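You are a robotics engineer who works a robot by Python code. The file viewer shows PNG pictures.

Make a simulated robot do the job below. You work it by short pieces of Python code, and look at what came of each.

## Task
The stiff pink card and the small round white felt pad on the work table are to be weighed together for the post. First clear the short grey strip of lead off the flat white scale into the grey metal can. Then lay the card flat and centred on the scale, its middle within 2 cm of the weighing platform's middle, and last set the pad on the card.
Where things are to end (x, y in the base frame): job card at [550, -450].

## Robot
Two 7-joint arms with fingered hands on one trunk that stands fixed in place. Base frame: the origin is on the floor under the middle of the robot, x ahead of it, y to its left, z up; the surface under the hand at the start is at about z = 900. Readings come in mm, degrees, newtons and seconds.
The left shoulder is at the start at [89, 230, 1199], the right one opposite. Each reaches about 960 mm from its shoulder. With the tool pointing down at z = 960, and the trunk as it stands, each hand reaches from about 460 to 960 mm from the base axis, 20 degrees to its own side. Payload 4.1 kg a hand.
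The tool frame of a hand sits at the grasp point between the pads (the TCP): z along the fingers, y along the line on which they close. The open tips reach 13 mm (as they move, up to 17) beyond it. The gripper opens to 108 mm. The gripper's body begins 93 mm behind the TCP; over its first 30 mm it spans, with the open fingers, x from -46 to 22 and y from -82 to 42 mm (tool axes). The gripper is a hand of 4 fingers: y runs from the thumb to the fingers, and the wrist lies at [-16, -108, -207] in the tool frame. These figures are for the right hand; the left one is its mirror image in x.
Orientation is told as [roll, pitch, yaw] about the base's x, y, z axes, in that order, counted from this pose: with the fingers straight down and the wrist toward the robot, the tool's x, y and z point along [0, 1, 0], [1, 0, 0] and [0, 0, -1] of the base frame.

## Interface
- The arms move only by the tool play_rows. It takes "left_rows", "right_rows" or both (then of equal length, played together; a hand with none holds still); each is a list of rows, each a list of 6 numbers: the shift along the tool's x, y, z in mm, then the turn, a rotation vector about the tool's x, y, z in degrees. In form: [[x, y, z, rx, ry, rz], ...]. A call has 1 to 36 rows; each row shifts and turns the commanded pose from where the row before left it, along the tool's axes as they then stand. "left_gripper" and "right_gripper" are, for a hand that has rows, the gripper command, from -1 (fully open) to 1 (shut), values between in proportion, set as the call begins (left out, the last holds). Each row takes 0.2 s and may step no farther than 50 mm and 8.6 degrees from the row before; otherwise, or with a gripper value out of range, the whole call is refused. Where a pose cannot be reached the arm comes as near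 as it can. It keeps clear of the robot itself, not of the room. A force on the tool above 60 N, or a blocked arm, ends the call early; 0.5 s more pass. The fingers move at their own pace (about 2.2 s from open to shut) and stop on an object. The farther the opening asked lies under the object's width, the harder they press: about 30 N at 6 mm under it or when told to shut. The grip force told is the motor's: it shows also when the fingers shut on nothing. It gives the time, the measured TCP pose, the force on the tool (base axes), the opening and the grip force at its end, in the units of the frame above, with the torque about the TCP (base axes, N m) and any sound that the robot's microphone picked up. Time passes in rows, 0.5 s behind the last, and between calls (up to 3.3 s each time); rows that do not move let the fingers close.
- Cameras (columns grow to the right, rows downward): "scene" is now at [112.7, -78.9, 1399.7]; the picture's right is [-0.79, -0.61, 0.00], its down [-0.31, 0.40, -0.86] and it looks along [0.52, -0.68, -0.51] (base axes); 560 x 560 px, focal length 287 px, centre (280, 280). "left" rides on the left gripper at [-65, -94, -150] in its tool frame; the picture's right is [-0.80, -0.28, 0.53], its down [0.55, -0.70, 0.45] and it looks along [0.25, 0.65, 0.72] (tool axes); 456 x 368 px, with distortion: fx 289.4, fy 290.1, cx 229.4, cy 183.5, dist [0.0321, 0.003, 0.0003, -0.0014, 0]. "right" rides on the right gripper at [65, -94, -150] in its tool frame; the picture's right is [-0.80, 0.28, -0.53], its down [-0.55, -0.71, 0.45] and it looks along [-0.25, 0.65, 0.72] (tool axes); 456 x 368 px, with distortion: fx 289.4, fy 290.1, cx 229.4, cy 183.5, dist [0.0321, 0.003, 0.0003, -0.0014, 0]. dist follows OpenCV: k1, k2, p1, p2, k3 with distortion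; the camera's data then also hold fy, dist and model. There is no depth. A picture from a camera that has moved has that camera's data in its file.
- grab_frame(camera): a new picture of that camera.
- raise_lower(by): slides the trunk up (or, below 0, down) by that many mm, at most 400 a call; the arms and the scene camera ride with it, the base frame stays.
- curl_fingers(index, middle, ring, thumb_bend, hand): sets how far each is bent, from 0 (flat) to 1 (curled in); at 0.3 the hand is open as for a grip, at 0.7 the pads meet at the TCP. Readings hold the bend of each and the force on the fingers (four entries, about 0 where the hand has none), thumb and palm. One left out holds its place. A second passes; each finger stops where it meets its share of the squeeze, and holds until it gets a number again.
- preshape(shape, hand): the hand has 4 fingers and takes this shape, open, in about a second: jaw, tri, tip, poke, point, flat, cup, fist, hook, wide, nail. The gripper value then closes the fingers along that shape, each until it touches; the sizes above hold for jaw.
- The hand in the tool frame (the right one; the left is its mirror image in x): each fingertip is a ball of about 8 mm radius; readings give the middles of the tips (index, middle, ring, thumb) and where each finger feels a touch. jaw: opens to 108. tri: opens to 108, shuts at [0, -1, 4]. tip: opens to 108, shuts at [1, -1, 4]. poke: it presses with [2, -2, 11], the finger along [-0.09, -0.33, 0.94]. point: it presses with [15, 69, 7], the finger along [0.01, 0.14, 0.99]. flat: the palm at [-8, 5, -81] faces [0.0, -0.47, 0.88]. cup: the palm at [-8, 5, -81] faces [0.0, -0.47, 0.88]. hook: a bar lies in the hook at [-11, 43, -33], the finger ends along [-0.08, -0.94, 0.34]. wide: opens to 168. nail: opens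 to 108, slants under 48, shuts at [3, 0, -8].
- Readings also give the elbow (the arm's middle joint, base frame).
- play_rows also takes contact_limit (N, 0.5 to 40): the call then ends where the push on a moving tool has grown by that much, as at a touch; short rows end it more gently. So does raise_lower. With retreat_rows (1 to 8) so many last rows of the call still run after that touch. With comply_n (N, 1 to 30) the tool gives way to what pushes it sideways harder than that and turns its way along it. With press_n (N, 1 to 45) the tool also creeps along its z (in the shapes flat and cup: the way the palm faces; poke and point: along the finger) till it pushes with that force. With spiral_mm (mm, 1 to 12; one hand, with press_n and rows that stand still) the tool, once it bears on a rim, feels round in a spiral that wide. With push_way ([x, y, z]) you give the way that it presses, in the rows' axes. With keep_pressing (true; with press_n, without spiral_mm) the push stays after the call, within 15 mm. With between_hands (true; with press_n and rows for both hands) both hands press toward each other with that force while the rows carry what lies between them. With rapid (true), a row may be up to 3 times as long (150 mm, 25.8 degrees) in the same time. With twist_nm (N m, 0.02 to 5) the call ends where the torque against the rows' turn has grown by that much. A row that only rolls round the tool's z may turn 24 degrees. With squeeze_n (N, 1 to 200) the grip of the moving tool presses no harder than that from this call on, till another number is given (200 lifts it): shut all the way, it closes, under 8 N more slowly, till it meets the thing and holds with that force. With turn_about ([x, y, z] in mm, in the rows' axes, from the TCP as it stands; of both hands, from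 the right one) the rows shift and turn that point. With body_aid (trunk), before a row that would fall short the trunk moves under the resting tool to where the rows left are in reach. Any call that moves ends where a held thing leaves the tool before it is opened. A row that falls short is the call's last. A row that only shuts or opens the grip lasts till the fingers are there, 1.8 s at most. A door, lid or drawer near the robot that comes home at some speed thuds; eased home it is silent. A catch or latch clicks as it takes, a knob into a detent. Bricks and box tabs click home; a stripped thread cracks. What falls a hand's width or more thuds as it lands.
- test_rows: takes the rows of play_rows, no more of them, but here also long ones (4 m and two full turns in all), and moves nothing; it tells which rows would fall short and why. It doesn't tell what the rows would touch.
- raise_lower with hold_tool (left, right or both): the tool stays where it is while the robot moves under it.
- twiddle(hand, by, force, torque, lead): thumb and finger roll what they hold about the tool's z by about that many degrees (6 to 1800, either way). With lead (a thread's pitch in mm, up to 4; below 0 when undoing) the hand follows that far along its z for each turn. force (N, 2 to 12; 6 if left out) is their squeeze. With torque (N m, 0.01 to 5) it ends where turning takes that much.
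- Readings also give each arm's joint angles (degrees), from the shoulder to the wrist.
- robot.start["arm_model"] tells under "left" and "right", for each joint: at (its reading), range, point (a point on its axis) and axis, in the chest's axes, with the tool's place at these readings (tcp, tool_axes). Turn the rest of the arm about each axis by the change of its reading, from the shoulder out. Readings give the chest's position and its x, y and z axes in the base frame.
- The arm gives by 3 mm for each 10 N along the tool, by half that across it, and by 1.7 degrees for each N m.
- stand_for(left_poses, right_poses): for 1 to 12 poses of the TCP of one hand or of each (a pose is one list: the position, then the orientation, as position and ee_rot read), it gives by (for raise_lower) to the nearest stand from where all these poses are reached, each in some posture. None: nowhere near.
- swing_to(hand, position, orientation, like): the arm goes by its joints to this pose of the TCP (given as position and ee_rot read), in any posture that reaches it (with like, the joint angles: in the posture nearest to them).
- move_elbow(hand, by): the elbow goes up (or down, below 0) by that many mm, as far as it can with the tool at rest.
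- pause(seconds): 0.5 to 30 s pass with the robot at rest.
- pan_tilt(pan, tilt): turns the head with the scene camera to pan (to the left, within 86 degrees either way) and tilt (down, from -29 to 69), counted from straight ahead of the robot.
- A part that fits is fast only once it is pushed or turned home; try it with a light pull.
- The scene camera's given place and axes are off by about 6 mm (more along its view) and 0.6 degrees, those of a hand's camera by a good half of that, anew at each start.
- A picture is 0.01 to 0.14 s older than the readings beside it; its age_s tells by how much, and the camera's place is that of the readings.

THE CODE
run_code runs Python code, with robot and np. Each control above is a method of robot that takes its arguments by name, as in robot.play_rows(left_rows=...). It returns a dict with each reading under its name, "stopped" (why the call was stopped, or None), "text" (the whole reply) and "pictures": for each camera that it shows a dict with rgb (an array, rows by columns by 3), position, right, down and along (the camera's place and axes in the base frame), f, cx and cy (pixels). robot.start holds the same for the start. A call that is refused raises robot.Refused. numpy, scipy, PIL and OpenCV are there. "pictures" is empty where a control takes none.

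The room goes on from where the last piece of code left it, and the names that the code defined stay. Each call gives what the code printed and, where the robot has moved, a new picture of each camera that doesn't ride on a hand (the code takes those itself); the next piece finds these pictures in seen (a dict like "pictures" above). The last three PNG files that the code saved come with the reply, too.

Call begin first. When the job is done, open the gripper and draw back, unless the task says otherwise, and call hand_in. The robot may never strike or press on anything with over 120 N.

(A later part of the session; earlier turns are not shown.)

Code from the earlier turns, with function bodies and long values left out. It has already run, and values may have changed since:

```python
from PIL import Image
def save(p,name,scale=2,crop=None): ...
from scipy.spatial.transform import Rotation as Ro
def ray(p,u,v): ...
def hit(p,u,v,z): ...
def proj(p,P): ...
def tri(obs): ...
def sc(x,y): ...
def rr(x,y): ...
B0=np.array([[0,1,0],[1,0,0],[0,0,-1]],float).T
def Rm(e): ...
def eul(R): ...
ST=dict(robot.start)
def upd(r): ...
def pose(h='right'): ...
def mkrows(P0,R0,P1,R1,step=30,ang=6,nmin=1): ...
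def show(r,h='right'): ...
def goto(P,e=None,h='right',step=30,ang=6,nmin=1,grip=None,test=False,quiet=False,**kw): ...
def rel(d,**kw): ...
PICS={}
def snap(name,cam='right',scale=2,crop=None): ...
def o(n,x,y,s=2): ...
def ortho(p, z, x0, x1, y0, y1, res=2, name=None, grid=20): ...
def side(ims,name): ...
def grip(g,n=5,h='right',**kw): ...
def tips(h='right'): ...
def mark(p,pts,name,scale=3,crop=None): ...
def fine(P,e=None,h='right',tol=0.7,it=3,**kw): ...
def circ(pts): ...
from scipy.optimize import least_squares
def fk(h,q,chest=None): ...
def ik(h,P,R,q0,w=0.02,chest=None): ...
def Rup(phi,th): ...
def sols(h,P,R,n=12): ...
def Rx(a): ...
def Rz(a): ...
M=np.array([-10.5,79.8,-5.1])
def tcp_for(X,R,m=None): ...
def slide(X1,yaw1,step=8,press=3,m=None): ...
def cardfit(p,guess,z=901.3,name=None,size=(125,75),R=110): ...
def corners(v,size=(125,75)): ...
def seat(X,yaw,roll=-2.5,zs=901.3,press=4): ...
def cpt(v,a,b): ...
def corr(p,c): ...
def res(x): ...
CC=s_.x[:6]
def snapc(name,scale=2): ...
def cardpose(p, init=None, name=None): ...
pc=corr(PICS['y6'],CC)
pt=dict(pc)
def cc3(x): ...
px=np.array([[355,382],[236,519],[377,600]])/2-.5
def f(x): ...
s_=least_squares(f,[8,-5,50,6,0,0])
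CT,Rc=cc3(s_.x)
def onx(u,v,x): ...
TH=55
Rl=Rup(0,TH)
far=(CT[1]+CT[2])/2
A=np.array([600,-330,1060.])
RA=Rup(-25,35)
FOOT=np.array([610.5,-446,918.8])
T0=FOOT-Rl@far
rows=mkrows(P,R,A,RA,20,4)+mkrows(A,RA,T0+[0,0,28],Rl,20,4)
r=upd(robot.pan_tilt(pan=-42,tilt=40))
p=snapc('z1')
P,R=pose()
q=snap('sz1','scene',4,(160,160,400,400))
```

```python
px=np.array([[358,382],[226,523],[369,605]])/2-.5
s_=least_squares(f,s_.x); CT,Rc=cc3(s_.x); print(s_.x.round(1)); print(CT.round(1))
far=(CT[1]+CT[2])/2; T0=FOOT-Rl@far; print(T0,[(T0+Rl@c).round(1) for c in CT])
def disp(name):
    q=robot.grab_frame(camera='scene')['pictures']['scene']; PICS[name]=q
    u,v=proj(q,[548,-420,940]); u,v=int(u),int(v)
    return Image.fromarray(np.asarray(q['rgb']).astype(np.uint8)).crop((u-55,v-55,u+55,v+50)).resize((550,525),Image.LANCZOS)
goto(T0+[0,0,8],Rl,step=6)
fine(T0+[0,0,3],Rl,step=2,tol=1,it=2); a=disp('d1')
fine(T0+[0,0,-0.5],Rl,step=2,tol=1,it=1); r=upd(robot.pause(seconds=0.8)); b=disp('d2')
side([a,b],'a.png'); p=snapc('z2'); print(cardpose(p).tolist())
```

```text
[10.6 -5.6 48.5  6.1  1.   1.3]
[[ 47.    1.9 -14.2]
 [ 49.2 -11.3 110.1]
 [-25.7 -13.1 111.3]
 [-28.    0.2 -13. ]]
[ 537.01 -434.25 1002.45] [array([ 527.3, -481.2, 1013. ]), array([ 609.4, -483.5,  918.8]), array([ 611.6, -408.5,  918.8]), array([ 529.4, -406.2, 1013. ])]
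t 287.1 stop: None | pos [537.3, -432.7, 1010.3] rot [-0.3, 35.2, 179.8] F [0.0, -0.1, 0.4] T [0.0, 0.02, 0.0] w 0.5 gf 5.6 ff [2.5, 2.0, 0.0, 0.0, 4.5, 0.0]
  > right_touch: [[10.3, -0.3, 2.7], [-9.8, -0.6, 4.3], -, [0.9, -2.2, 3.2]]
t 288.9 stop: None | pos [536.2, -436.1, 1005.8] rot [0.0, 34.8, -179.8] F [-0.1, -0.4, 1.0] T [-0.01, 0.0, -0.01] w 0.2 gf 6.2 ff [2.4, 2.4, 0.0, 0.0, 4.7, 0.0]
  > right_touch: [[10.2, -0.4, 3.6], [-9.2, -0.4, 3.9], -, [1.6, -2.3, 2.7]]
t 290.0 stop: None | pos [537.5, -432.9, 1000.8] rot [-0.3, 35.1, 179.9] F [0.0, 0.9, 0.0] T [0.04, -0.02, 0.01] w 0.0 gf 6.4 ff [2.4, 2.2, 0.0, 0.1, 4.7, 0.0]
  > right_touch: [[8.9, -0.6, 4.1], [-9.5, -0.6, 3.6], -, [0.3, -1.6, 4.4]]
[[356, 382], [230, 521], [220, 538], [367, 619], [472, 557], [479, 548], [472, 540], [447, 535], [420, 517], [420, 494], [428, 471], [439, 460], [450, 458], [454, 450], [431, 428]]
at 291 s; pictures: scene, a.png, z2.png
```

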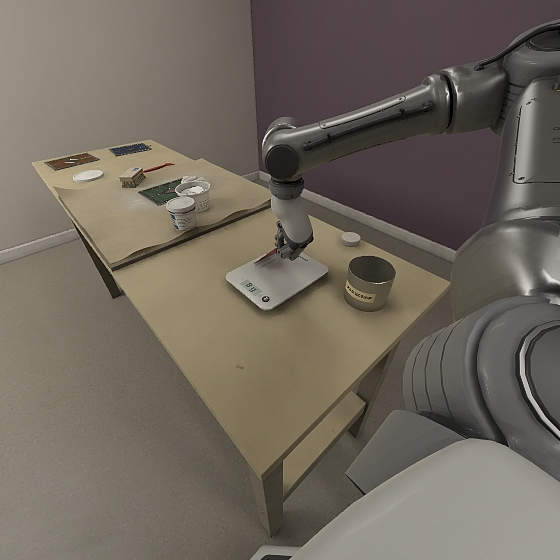

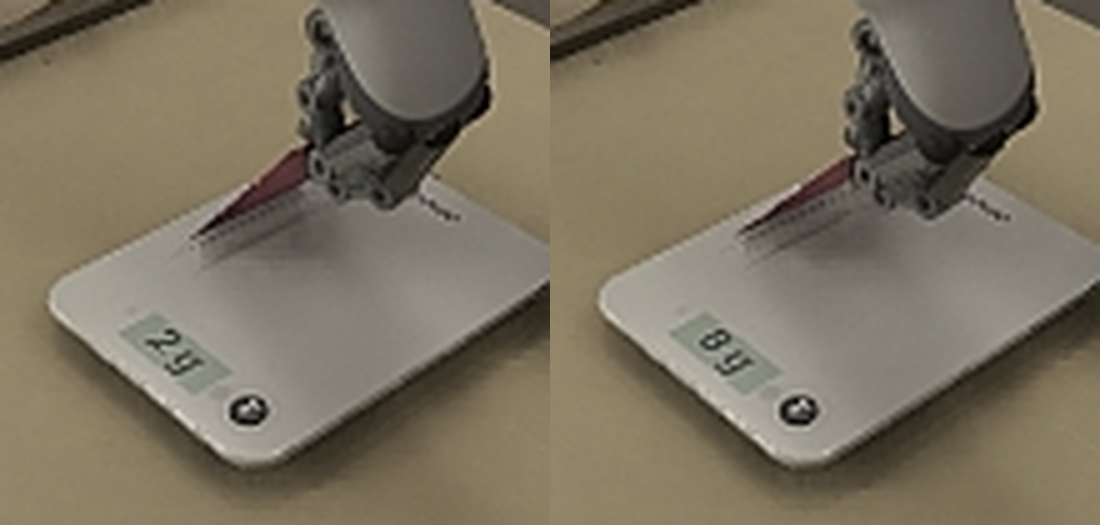

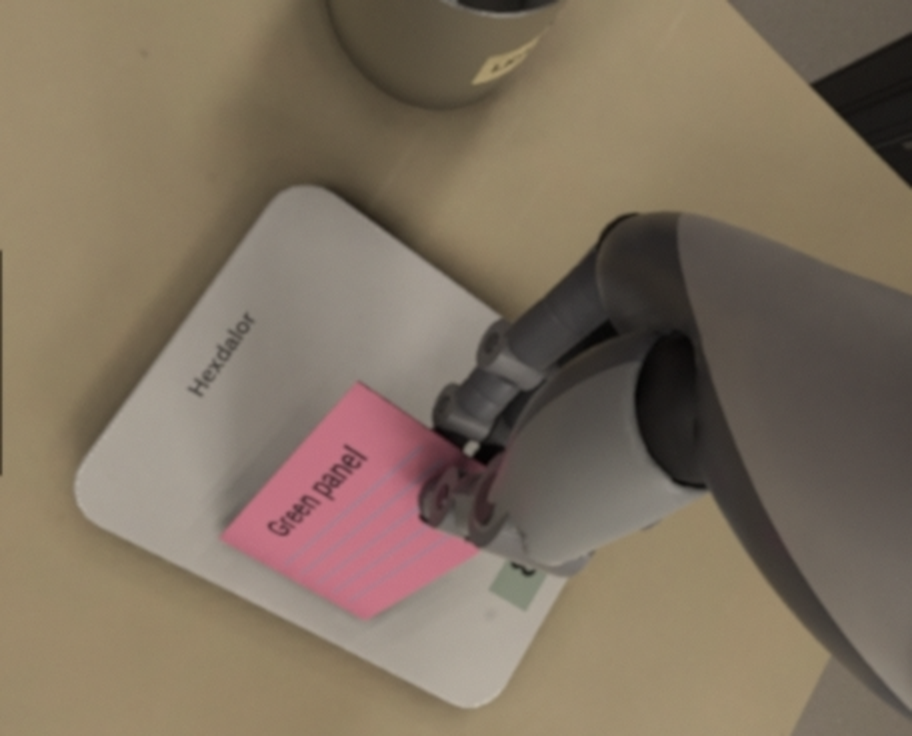

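```python
def foot(p,a,b): 
    A_=hit(p,a[0]/2-.5,a[1]/2-.5,919.3);B_=hit(p,b[0]/2-.5,b[1]/2-.5,919.3); print('foot',A_,B_,np.linalg.norm(A_-B_)); return (A_+B_)/2
F=foot(p,(220,538),(367,619)); 
def ball(): return tips()[:2].mean(0)
b=ball(); d=b-F; S=np.sqrt(d[0]**2+d[2]**2-64); al=np.degrees(np.arctan2(d[2],-d[0])+np.arctan2(8,S)); print('ball',b,'s',S,'alpha',al)
F[2]=918.8; YB=b[1]
def Bat(al,beta=0):
    a=np.radians(al); u=np.array([-np.cos(a),0,np.sin(a)]); n=np.array([np.sin(a),0,np.cos(a)])
    if al>=beta: B=F+S*u-8*n
    else:
        t=np.radians(beta); B=F+125*u-(125-S)*np.array([-np.cos(t),0,np.sin(t)])-8*np.array([np.sin(t),0,np.cos(t)])
    B[1]=YB; return B
def arc(als,beta=0,**kw):
    P,R=pose(); off=P-ball(); rows=[];Pp,Rp_=P,R
    for a in als:
        Pn=Bat(a,beta)+off; rows+=mkrows(Pp,Rp_,Pn,Rl,6,6); Pp,Rp_=Pn,Rl
    r=upd(robot.play_rows(right_rows=rows,**kw)); show(r); print('ball',ball()); return r
grip(0.72,n=3)
arc([38,34,30]); a=disp('d3'); p=snapc('z3')
grip(0.35,n=3)
arc([22,19]); b=disp('d4'); p=snapc('z4'); print(cardpose(p).tolist())
side([a,b],'a.png')
```

```text
foot [ 616.81 -480.8   919.3 ] [ 618.21 -404.72  919.3 ] 76.09093086914204
ball [ 535.17 -432.87  993.32] s 110.42902871343101 alpha 46.097758428212515
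t 292.6 stop: None | pos [537.5, -433.0, 1000.8] rot [-0.3, 35.1, 179.9] F [0.1, 0.2, 0.6] T [-0.02, 0.02, -0.01] w 15.6 gf 0.0 ff [0.0, 0.0, 0.0, 0.0, 0.0, 0.0]
[[10.5, 14.8, 4.8], [-8.9, 15.0, 5.1], [-27.0, -7.7, -59.6], [-0.2, -15.7, 3.1]] [0.64, 0.65, 0.95, 0.64]
t 294.2 stop: None | pos [526.2, -432.0, 978.7] rot [0.1, 34.7, -179.8] F [0.2, 0.1, 0.2] T [-0.02, 0.01, 0.01] w 15.6 gf 0.0 ff [0.0, 0.1, 0.1, 0.0, 0.0, 0.1]
ball [ 516.77 -432.84  966.15]
t 295.3 stop: None | pos [526.3, -431.7, 978.9] rot [0.1, 34.7, -179.8] F [0.2, -0.7, 1.0] T [0.02, -0.03, -0.04] w 35.0 gf 0.2 ff [0.0, 0.1, 0.0, 0.0, 0.0, 0.0]
[[9.9, 25.2, 5.0], [-9.6, 25.8, 3.7], [-27.0, -7.7, -59.6], [-1.9, -25.4, 2.8]] [0.57, 0.57, 0.95, 0.57]
t 296.3 stop: None | pos [530.0, -432.9, 966.4] rot [0.1, 35.3, 179.6] F [-1.2, 0.3, -0.1] T [0.01, 0.01, -0.02] w 35.0 gf 0.1 ff [0.0, 0.1, 0.0, 0.0, 0.1, 0.0]
ball [ 511.7  -432.93  948.11]
[[383, 344], [338, 396], [179, 609], [181, 615], [346, 699], [354, 696], [436, 600], [425, 590], [420, 578], [409, 573], [412, 553], [418, 547], [420, 573], [426, 574], [422, 569], [423, 556], [433, 537], [411, 553], [416, 535], [445, 525], [456, 530], [473, 529], [490, 501], [504, 491], [521, 438]]
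at 296 s; pictures: scene, z3.png, z4.png, a.png
```

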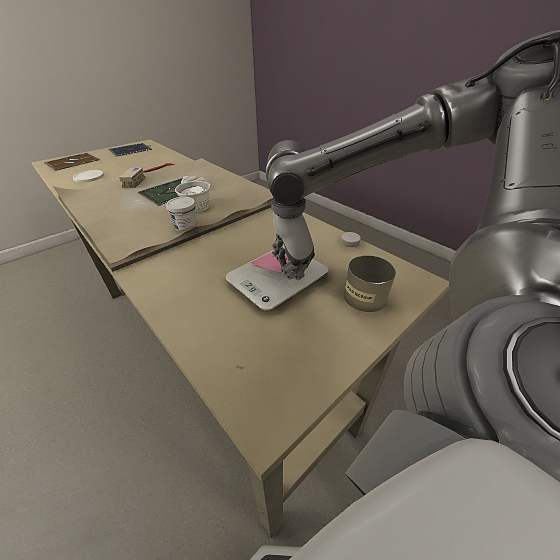

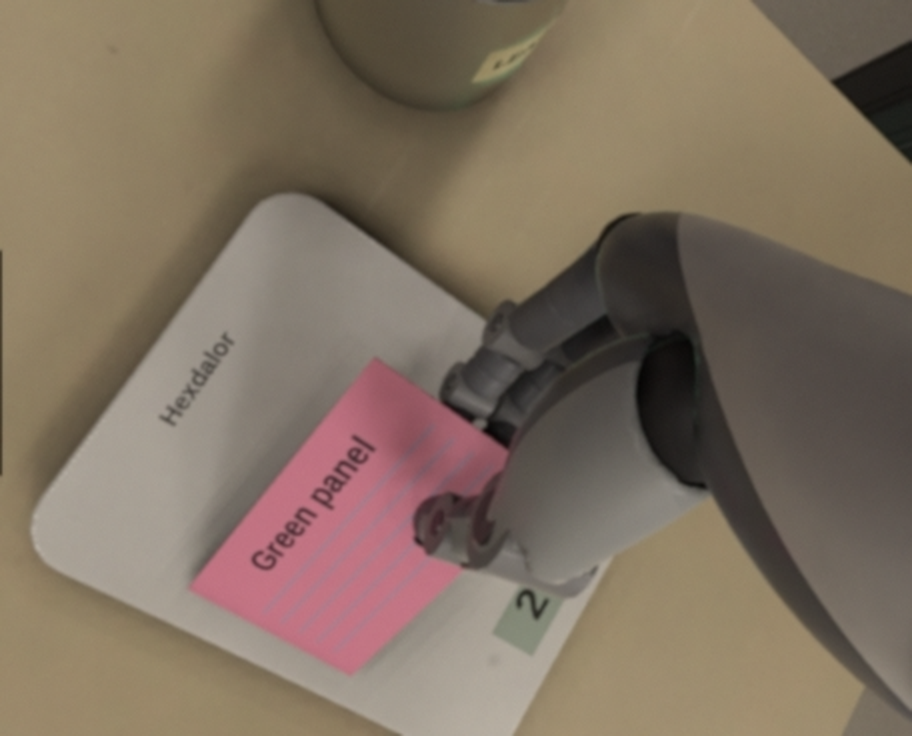

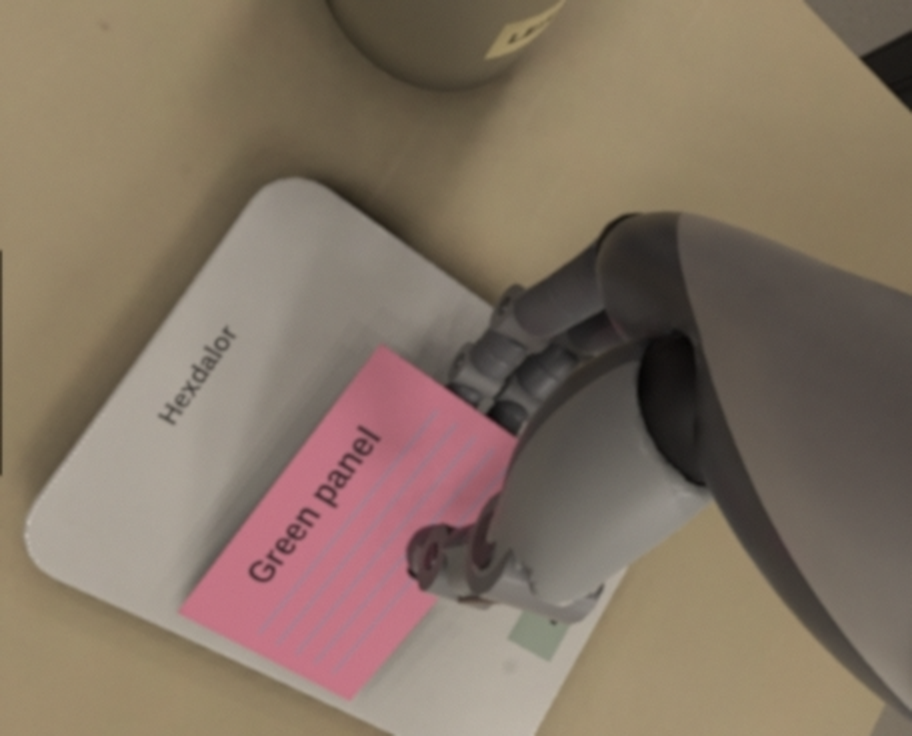

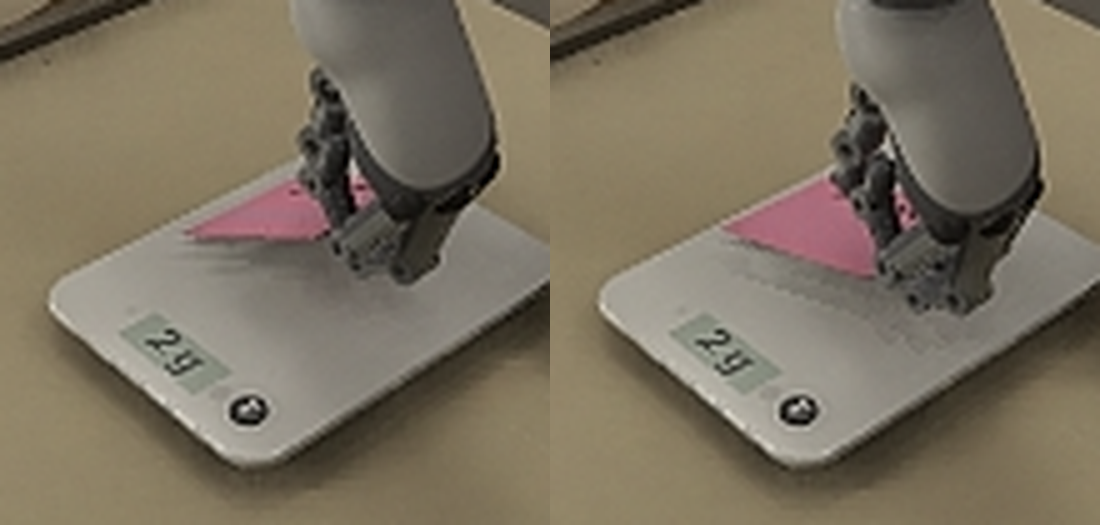

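```python
Fn=foot(p,(179,611),(350,700))
def toball(Bt,step=4,**kw):
    P,R=pose(); r=goto(P+(np.array(Bt)-ball()),Rl,step=step,quiet=True,**kw); print('ball',ball(),r['stopped'],r['right_contact_force'],r['right_finger forces']); return r
Bk=ball()+[608-Fn[0],-446-Fn[1],0]
toball(Bk)
grip(0.0,n=3); toball(Bk)
grip(-0.3,n=3); toball(Bk)
p=snapc('z5'); print(cardpose(p).tolist()); a=disp('d5'); a.save('a.png')
```

```text
foot [ 626.91 -480.29  919.3 ] [ 629.8  -404.74  919.3 ] 75.60630092338704
ball [ 489.51 -437.19  945.91] None [0.7, 0.7, -0.8] [0.0, 0.0, 0.1, 0.0, 0.0, 0.1]
t 299.0 stop: None | pos [507.7, -437.2, 964.2] rot [-0.4, 34.9, 179.9] F [0.2, -0.1, -0.6] T [0.0, 0.01, -0.01] w 53.3 gf 0.0 ff [0.0, 0.0, 0.0, 0.0, 0.1, 0.1]
[[10.0, 34.8, 4.8], [-9.5, 34.7, 4.6], [-27.0, -7.7, -59.6], [-2.7, -34.7, 3.0]] [0.5, 0.5, 0.95, 0.51]
ball [ 492.51 -435.71  948.53] None [-0.3, -0.5, -0.1] [0.0, 0.0, 0.0, 0.0, 0.0, 0.0]
t 301.4 stop: None | pos [518.2, -435.5, 972.4] rot [0.1, 35.2, -180.1] F [0.3, 0.6, 0.2] T [0.03, -0.02, 0.01] w 70.2 gf 0.1 ff [0.1, 0.0, 0.1, 0.0, 0.0, 0.0]
[[9.8, 41.4, 4.8], [-9.5, 41.7, 4.4], [-27.0, -7.7, -59.6], [-4.9, -42.5, 3.0]] [0.44, 0.44, 0.95, 0.44]
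ball [ 491.41 -437.29  949.41] None [-0.3, 0.0, -0.3] [0.1, 0.1, 0.0, 0.1, 0.0, 0.0]
[[368, 354], [357, 364], [176, 628], [179, 633], [339, 712], [348, 707], [396, 635], [400, 599], [413, 588], [417, 594], [425, 591], [435, 567], [507, 453], [498, 441]]
at 302 s; pictures: scene, z5.png, a.png
```

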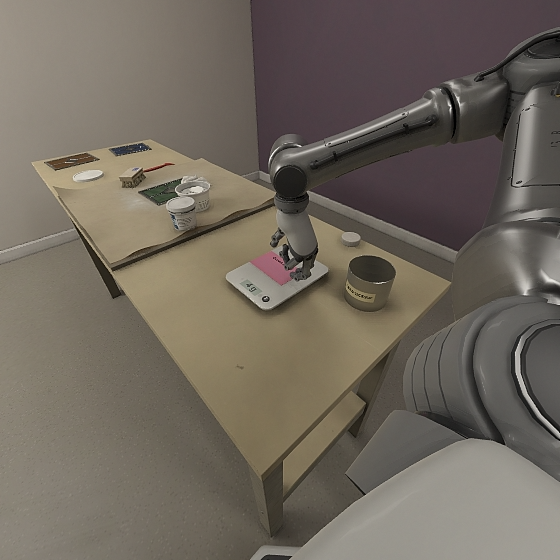

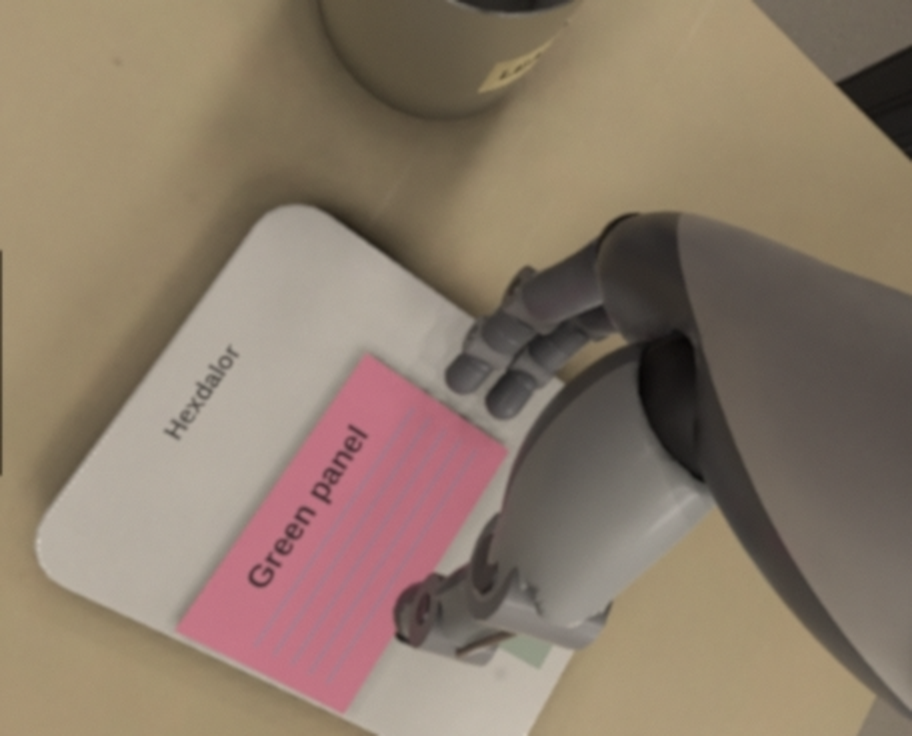

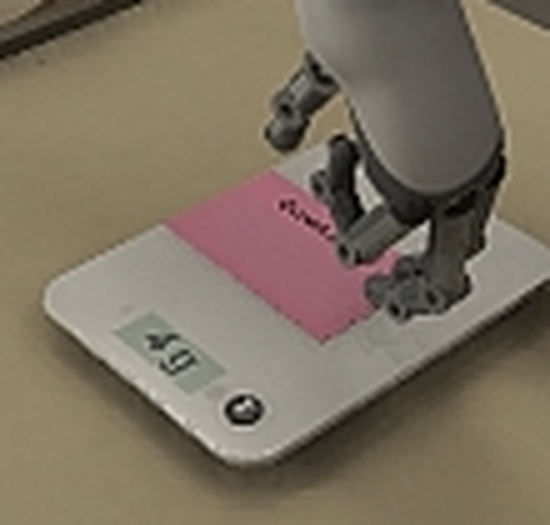

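```python
rel([-10,0,50],step=12)
goto([540,-440,1090],Rl,step=20)
p=snapc('z6'); cardS=cardfit(p,[565,-443,0],z=919.8,name='a.png',R=130)
Rn=Rm([0,0,0]); q,e,m=ik('right',np.array([500,-470,1090.]),Rn,np.array([50,85,-50,115,85,-65,45.])); print(q.round(0),e,m,fk('right',q)[2][3],ST['right_joint angles'])
```

```text
t 303.7 stop: None | pos [513.7, -436.6, 1027.6] rot [0.3, 34.9, -179.7] F [0.1, -0.3, 0.0] T [0.0, -0.01, 0.0] w 70.2 gf 0.0 ff [0.0, 0.0, 0.0, 0.0, 0.0, 0.0]
t 305.0 stop: None | pos [539.3, -440.0, 1089.4] rot [-0.1, 35.1, -179.9] F [-0.8, -0.8, -0.7] T [0.02, -0.02, 0.0] w 70.3 gf 0.0 ff [0.0, 0.0, 0.0, 0.0, 0.0, 0.0]
card [ 569.2 -442.    -0.8] inliers 0.57
[ 44. 119. -44. 132.  86. -46.  44.] 0.02315168912775772 12.26887996870775 [  63.7  -579.68 1341.22] [116.6, 94.8, -106.9, 118.9, 113.4, -85.3, -139.4]
at 305 s; pictures: scene, z6.png, a.png
```

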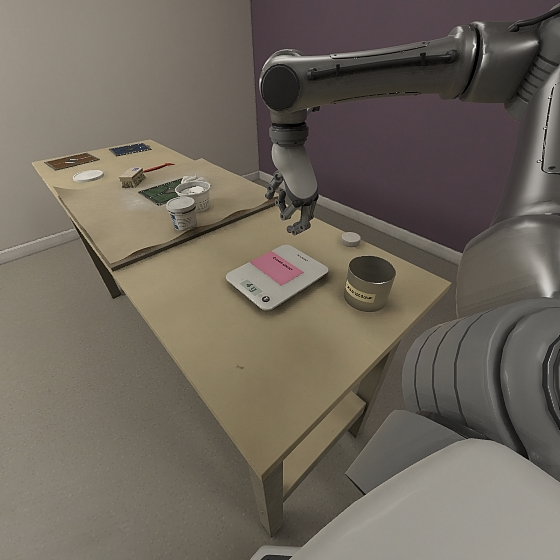

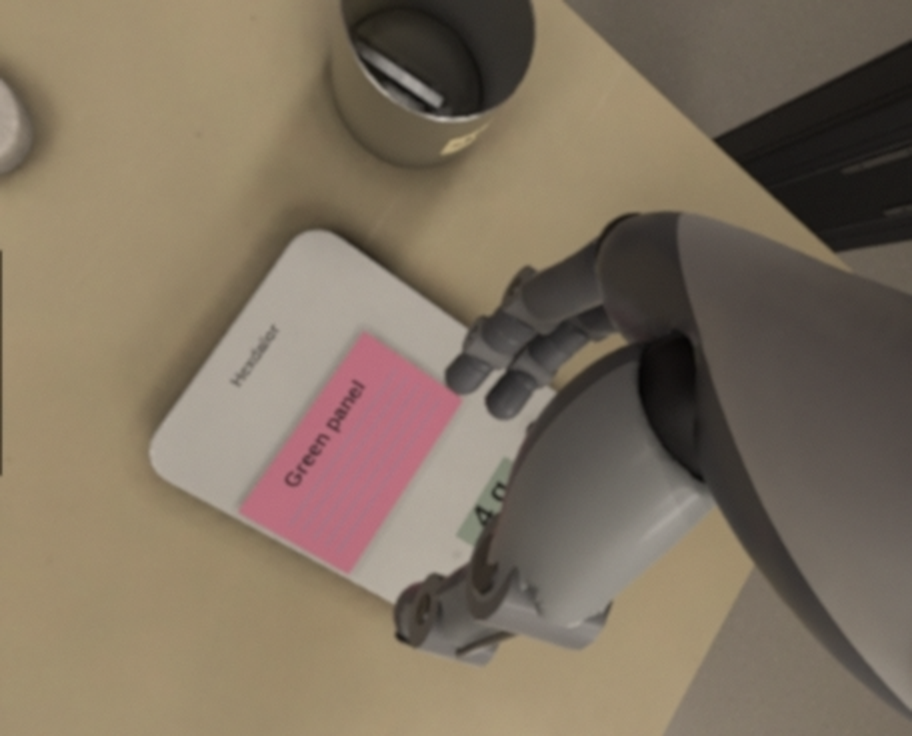

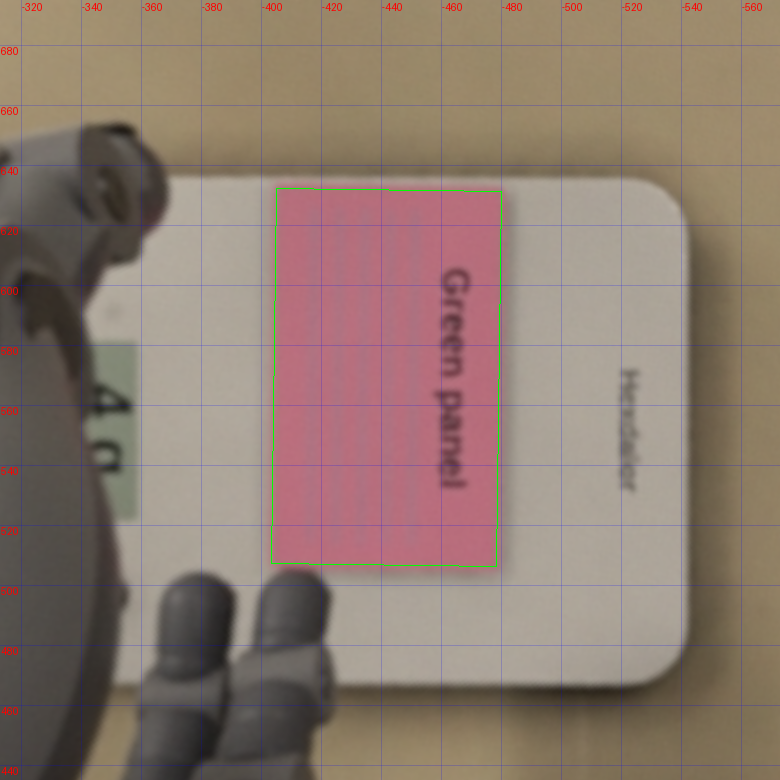

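```python
Ra=Rz(0)@Rx(-1.5)@B0
Pn=np.array([540,-470,1080.])
q,e,m=ik('right',Pn,Ra,np.array([50,95,-50,115,85,-55,45.])); print(q.round(0),m)
r=upd(robot.swing_to(hand='right',position=[float(x) for x in Pn],orientation=[float(x) for x in eul(Ra)],like=[float(x) for x in q])); show(r); print(r['right_joint angles'],r['right_elbow'])
r=upd(robot.play_rows(right_rows=[[0]*6]*1,squeeze_n=200))
r=upd(robot.preshape(shape='jaw',hand='right'))
r=upd(robot.curl_fingers(hand='right',index=0.17,middle=0.02,ring=0.2,thumb_bend=1.0)); r=upd(robot.pause(seconds=3)); print(r['right_fingertips'],r['right_bend'])
t=goto(tcp_for([578,-443,930],Ra),Ra,test=True)
if 'every row' in t['text']:
    r=goto(tcp_for([578,-443,960],Ra),Ra); print(r['right_elbow'],r['right_joint angles'])
p=snapc('z7'); cardfit(p,cardS,z=919.8,name='a.png',R=130)
```

```text
[ 13. 102.  -5. 125.  79. -61.  43.] 18.954512715519442
t 309.5 stop: None | pos [540.1, -470.5, 1080.0] rot [-1.4, -0.1, 0.3] F [-0.3, -1.0, 0.3] T [0.02, -0.02, 0.01] w 70.3 gf 0.1 ff [0.0, 0.0, 0.0, 0.0, 0.0, 0.0]
[11.4, 103.2, -3.3, 125.7, 79.5, -60.6, 43.7] [110.1, -609.6, 1257.9]
[[9.9, 81.0, -4.4], [-11.1, 112.3, -18.2], [-30.3, 78.3, -4.9], [12.6, 38.7, -36.7]] [0.17, 0.02, 0.2, 1.0]
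every row is in reach
right fingertips at the last pose, as now bent (base frame): [[579.0, -422.0, 929.0], [610.0, -443.0, 943.0], [576.0, -462.0, 931.0], [537.0, -418.0, 961.0]]
t 317.0 stop: None | pos [498.0, -432.5, 955.2] rot [-1.5, 0.0, -0.4] F [-0.1, 1.2, -0.3] T [-0.01, 0.0, 0.0] w 37.1 gf 0.1 ff [0.1, 0.0, 0.0, 0.0, 0.1, 0.0]
[92.8, -621.5, 1188.2] [-2.5, 93.7, -7.7, 136.8, 52.9, -58.3, 58.1]
card [ 563.8 -442.    -0.9] inliers 0.55
at 317 s; pictures: scene, z7.png, a.png
```

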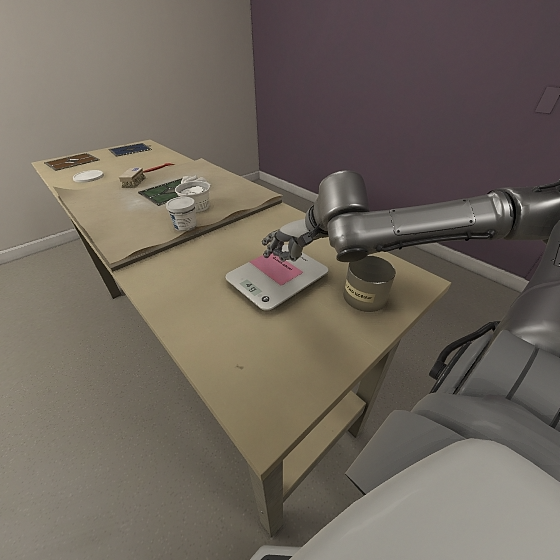

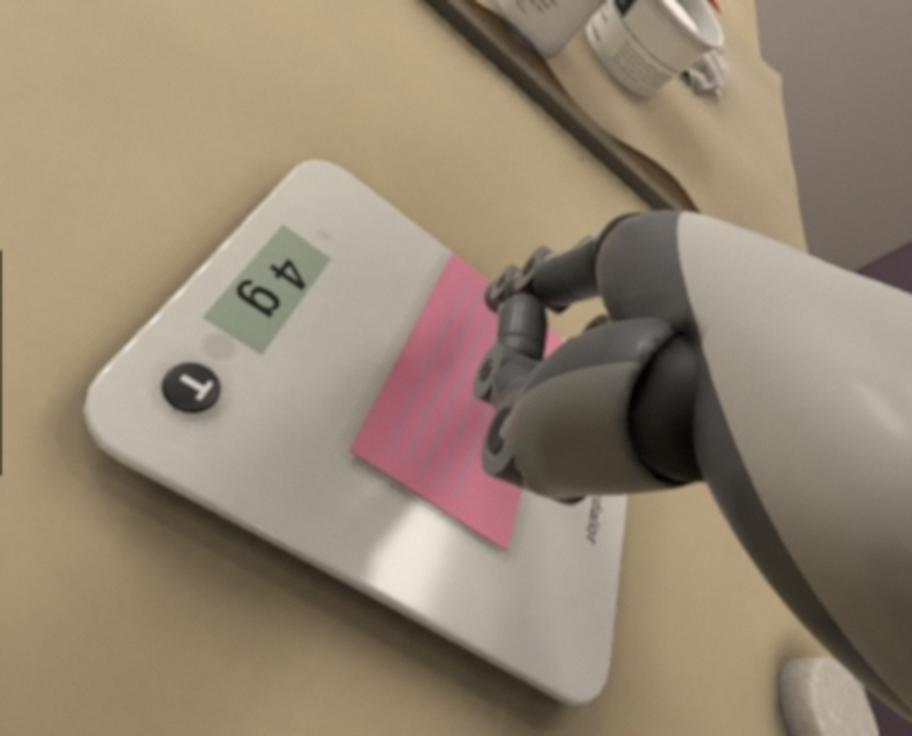

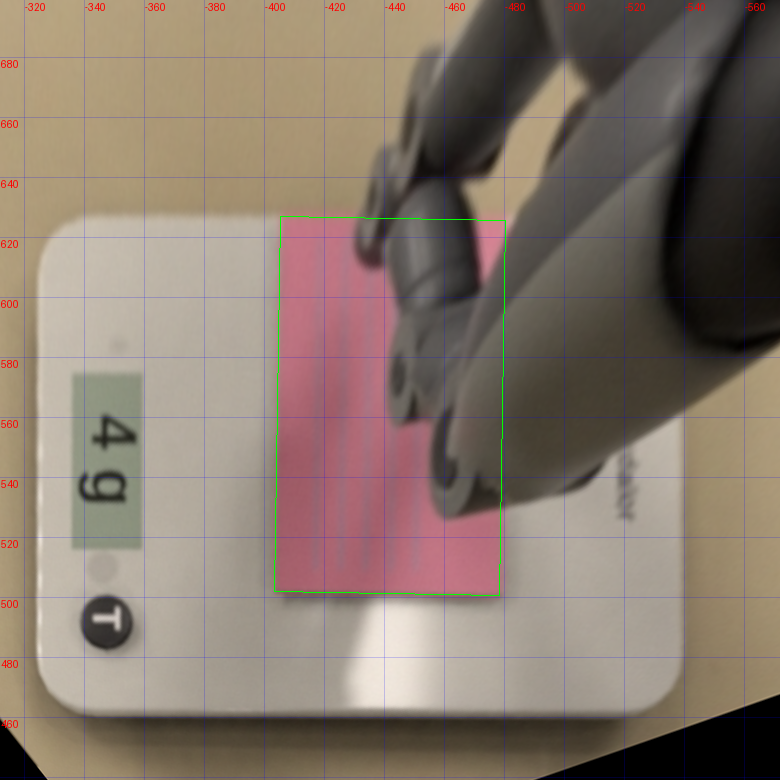

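```python
P,R=pose(); A=tcp_for([592,-442,927],Ra);B=tcp_for([570,-447,927],Ra)
t=robot.test_rows(right_rows=mkrows(P,R,A,Ra)+mkrows(A,Ra,B,Ra)); print(t['text'])
if 'every row' in t['text']:
    r=seat([592,-442],0,roll=-1.5,zs=919.8,press=2.3)
    P,R=pose(); Xn=P+R@M
    slide([Xn[0]-19,Xn[1]-4.5],0.5,press=2.2,step=4)
    rel([0,0,15],step=5)
    goto([590,-530,1040],[0,15,0],step=20)
    p=snapc('z8'); cardS=cardfit(p,[548,-446,0],z=919.8,name='a.png',R=130)
```

```text
every row is in reach
right fingertips at the last pose, as now bent (base frame): [[571.0, -426.0, 926.0], [602.0, -447.0, 939.0], [568.0, -466.0, 927.0], [529.0, -422.0, 958.0]]
t 321.3 stop: None | pos [512.9, -431.7, 919.5] rot [-1.6, -0.3, 0.1] F [-0.3, -0.1, 1.8] T [-0.03, -0.13, 0.01] w 37.8 gf 0.9 ff [1.1, 0.1, 0.5, 0.1, 0.0, 0.1]
  > right_touch: [[9.8, 82.5, -0.1], -, [-29.1, 77.2, 1.5], -]
[[10.0, 81.9, -7.3], [-11.1, 112.3, -18.2], [-28.4, 77.5, -5.6], [12.6, 38.7, -36.7]]
[[ 594.74 -421.36  926.95]
 [ 590.41 -459.8   926.3 ]]
t 322.8 stop: None | pos [492.5, -437.0, 919.6] rot [-1.6, -0.4, 0.6] F [-0.1, -0.8, 3.0] T [-0.04, -0.16, 0.01] w 39.5 gf 0.8 ff [0.0, 0.0, 2.1, 0.0, 0.1, 0.1]
  > right_touch: [-, -, [-30.2, 78.6, 0.2], -]
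contact mid [ 572.36 -446.52  925.55] elbow [91.0, -622.3, 1161.4]
t 323.8 stop: None | pos [494.3, -437.0, 933.0] rot [-1.6, -0.3, 0.5] F [0.4, 0.3, 0.7] T [-0.02, 0.01, -0.02] w 37.3 gf 0.1 ff [0.0, 0.0, 0.0, 0.1, 0.1, 0.0]
t 326.7 stop: None | pos [587.4, -529.5, 1042.3] rot [-0.1, 14.9, 0.1] F [-0.2, 1.5, 0.6] T [0.0, -0.01, 0.0] w 37.3 gf 0.1 ff [0.0, 0.0, 0.0, 0.0, 0.1, 0.0]
card [ 550.1 -446.    -0.8] inliers 0.68
at 327 s; pictures: scene, z8.png, a.png
```

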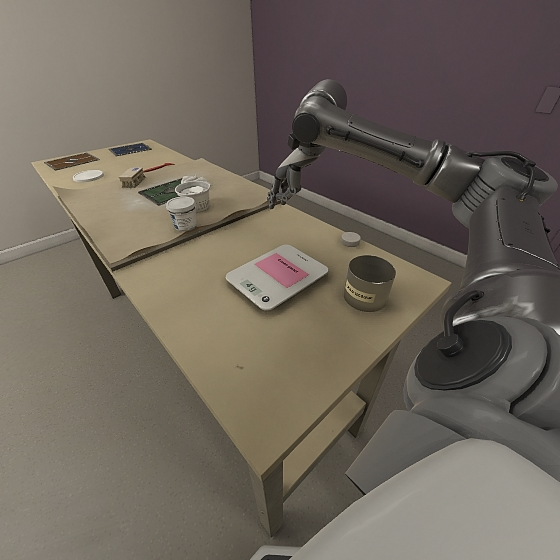

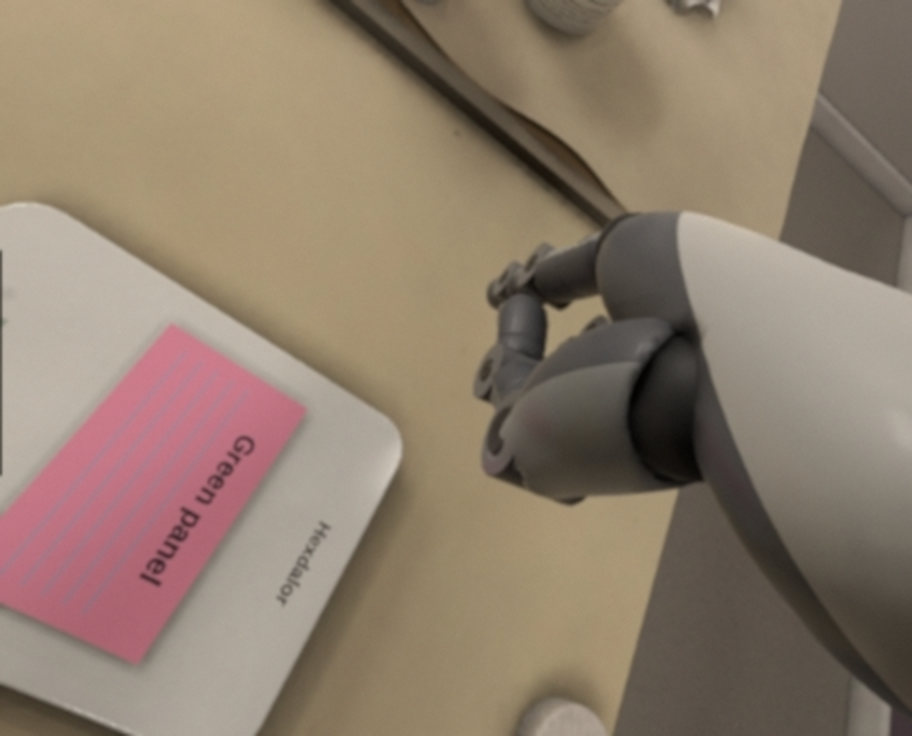

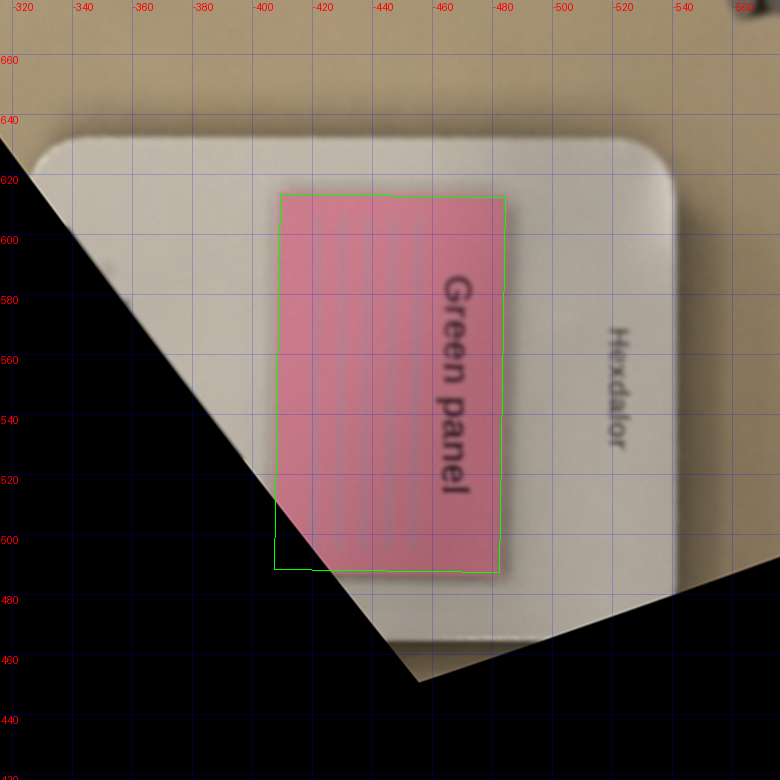

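```python
r=upd(robot.preshape(shape='tri',hand='right')); r=grip(-0.6,n=2)
goto([545,-735,1030],[0,15,0]); p1=snapc('p1')
goto([470,-715,1010],[0,0,0]); p2=snapc('p2'); print(ST['right_elbow'],ST['right_joint angles'])
side([ortho(q_,918,480,580,-755,-655,4,None,10) for q_ in(corr(PICS['v5'],CC),p1,p2)],'a.png')
```

```text
t 328.8 stop: None | pos [587.3, -529.5, 1042.3] rot [-0.1, 14.9, 0.1] F [-0.7, 0.0, -1.1] T [0.01, 0.0, 0.01] w 86.4 gf 0.1 ff [0.0, 0.0, 0.0, 0.1, 0.0, 0.0]
[[9.2, 51.1, 4.8], [-9.0, 51.2, 4.3], [-26.9, -8.6, -59.7], [-5.8, -51.0, 2.5]] [0.37, 0.38, 0.95, 0.39]
t 331.0 stop: None | pos [546.7, -736.1, 1027.7] rot [0.1, 15.3, -0.3] F [0.5, -0.8, 0.8] T [-0.03, 0.04, 0.02] w 86.1 gf 0.1 ff [0.1, 0.0, 0.1, 0.1, 0.0, 0.1]
t 332.1 stop: None | pos [473.2, -713.6, 1011.4] rot [-0.2, -0.3, 0.3] F [-0.6, 0.5, -0.5] T [0.0, 0.0, -0.03] w 86.0 gf 0.0 ff [0.0, 0.0, 0.0, 0.0, 0.1, 0.0]
[88.8, -572.7, 1355.0] [7.4, 121.5, -34.8, 93.6, 139.5, -29.9, -25.5]
at 332 s; pictures: scene, p1.png, p2.png, a.png
```

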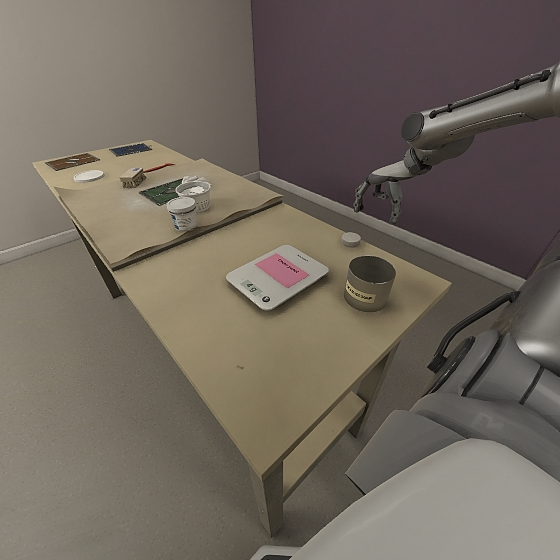

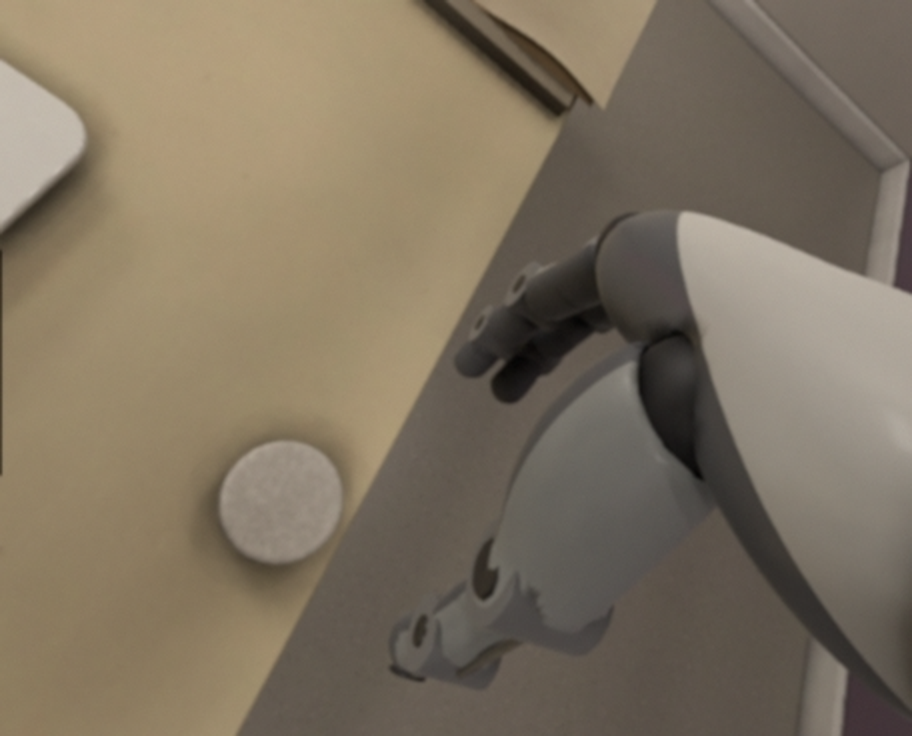

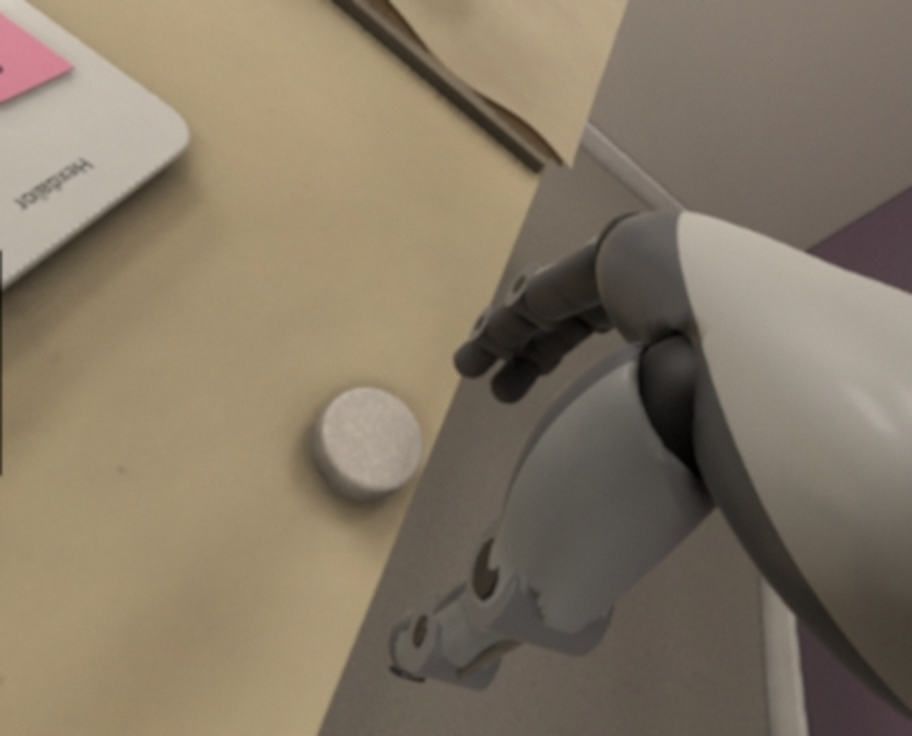

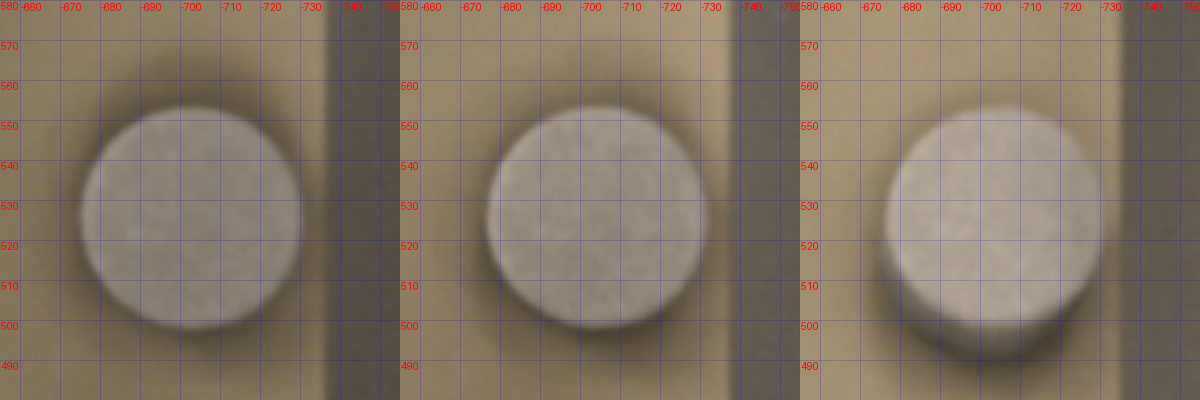

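```python
Rn=Rm([0,0,0])
P,R=pose(); G=np.array([527,-703,916.5])
t=robot.test_rows(right_rows=mkrows(P,R,G+[0,0,50],Rn)+mkrows(G+[0,0,50],Rn,G,Rn)+mkrows(G,Rn,G+[0,0,80],Rn)+mkrows(G+[0,0,80],Rn,[550,-446,1000],Rn)+mkrows(np.array([550,-446,1000.]),Rn,[550,-446,936],Rn)); print(t['text'])
if 'every row' in t['text']:
    goto(G+[0,0,45],Rn,step=20)
    goto(G+[0,0,20],Rn,step=8)
    r=goto(G+[0,0,2],Rn,step=4,contact_limit=2)
    if not r['stopped']: fine(G,Rn,step=2,contact_limit=2,tol=1,it=2)
    print(tips())
    p=snapc('p3')
```

```text
every row is in reach
right fingertips at the last pose, as now bent (base frame): [[599.0, -438.0, 931.0], [599.0, -456.0, 932.0], [540.0, -474.0, 996.0], [497.0, -453.0, 934.0]]
t 334.1 stop: None | pos [525.0, -704.4, 960.9] rot [0.3, 0.2, 0.0] F [-0.2, -0.1, 0.5] T [-0.03, -0.02, -0.01] w 86.0 gf 0.1 ff [0.0, 0.1, 0.0, 0.0, 0.0, 0.0]
t 335.2 stop: None | pos [526.4, -703.0, 937.4] rot [0.3, 0.3, 0.1] F [0.0, 0.1, -0.7] T [-0.03, 0.02, 0.0] w 86.0 gf 0.1 ff [0.1, 0.0, 0.0, 0.0, 0.0, 0.0]
t 336.6 stop: None | pos [524.8, -704.0, 917.7] rot [-0.3, -0.3, -0.4] F [0.0, -1.0, -0.2] T [-0.03, -0.03, -0.02] w 86.0 gf 0.1 ff [0.0, 0.0, 0.0, 0.0, 0.0, 0.0]
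t 338.2 stop: None | pos [527.1, -703.0, 914.6] rot [-0.2, -0.1, 0.2] F [-0.9, -0.5, 0.0] T [0.03, 0.01, -0.01] w 86.0 gf 0.0 ff [0.1, 0.0, 0.0, 0.1, 0.0, 0.0]
[[ 578.18 -693.64  909.86]
 [ 578.34 -711.84  910.42]
 [ 518.49 -729.72  974.38]
 [ 476.13 -709.49  912.03]]
at 338 s; pictures: scene, p3.png
```

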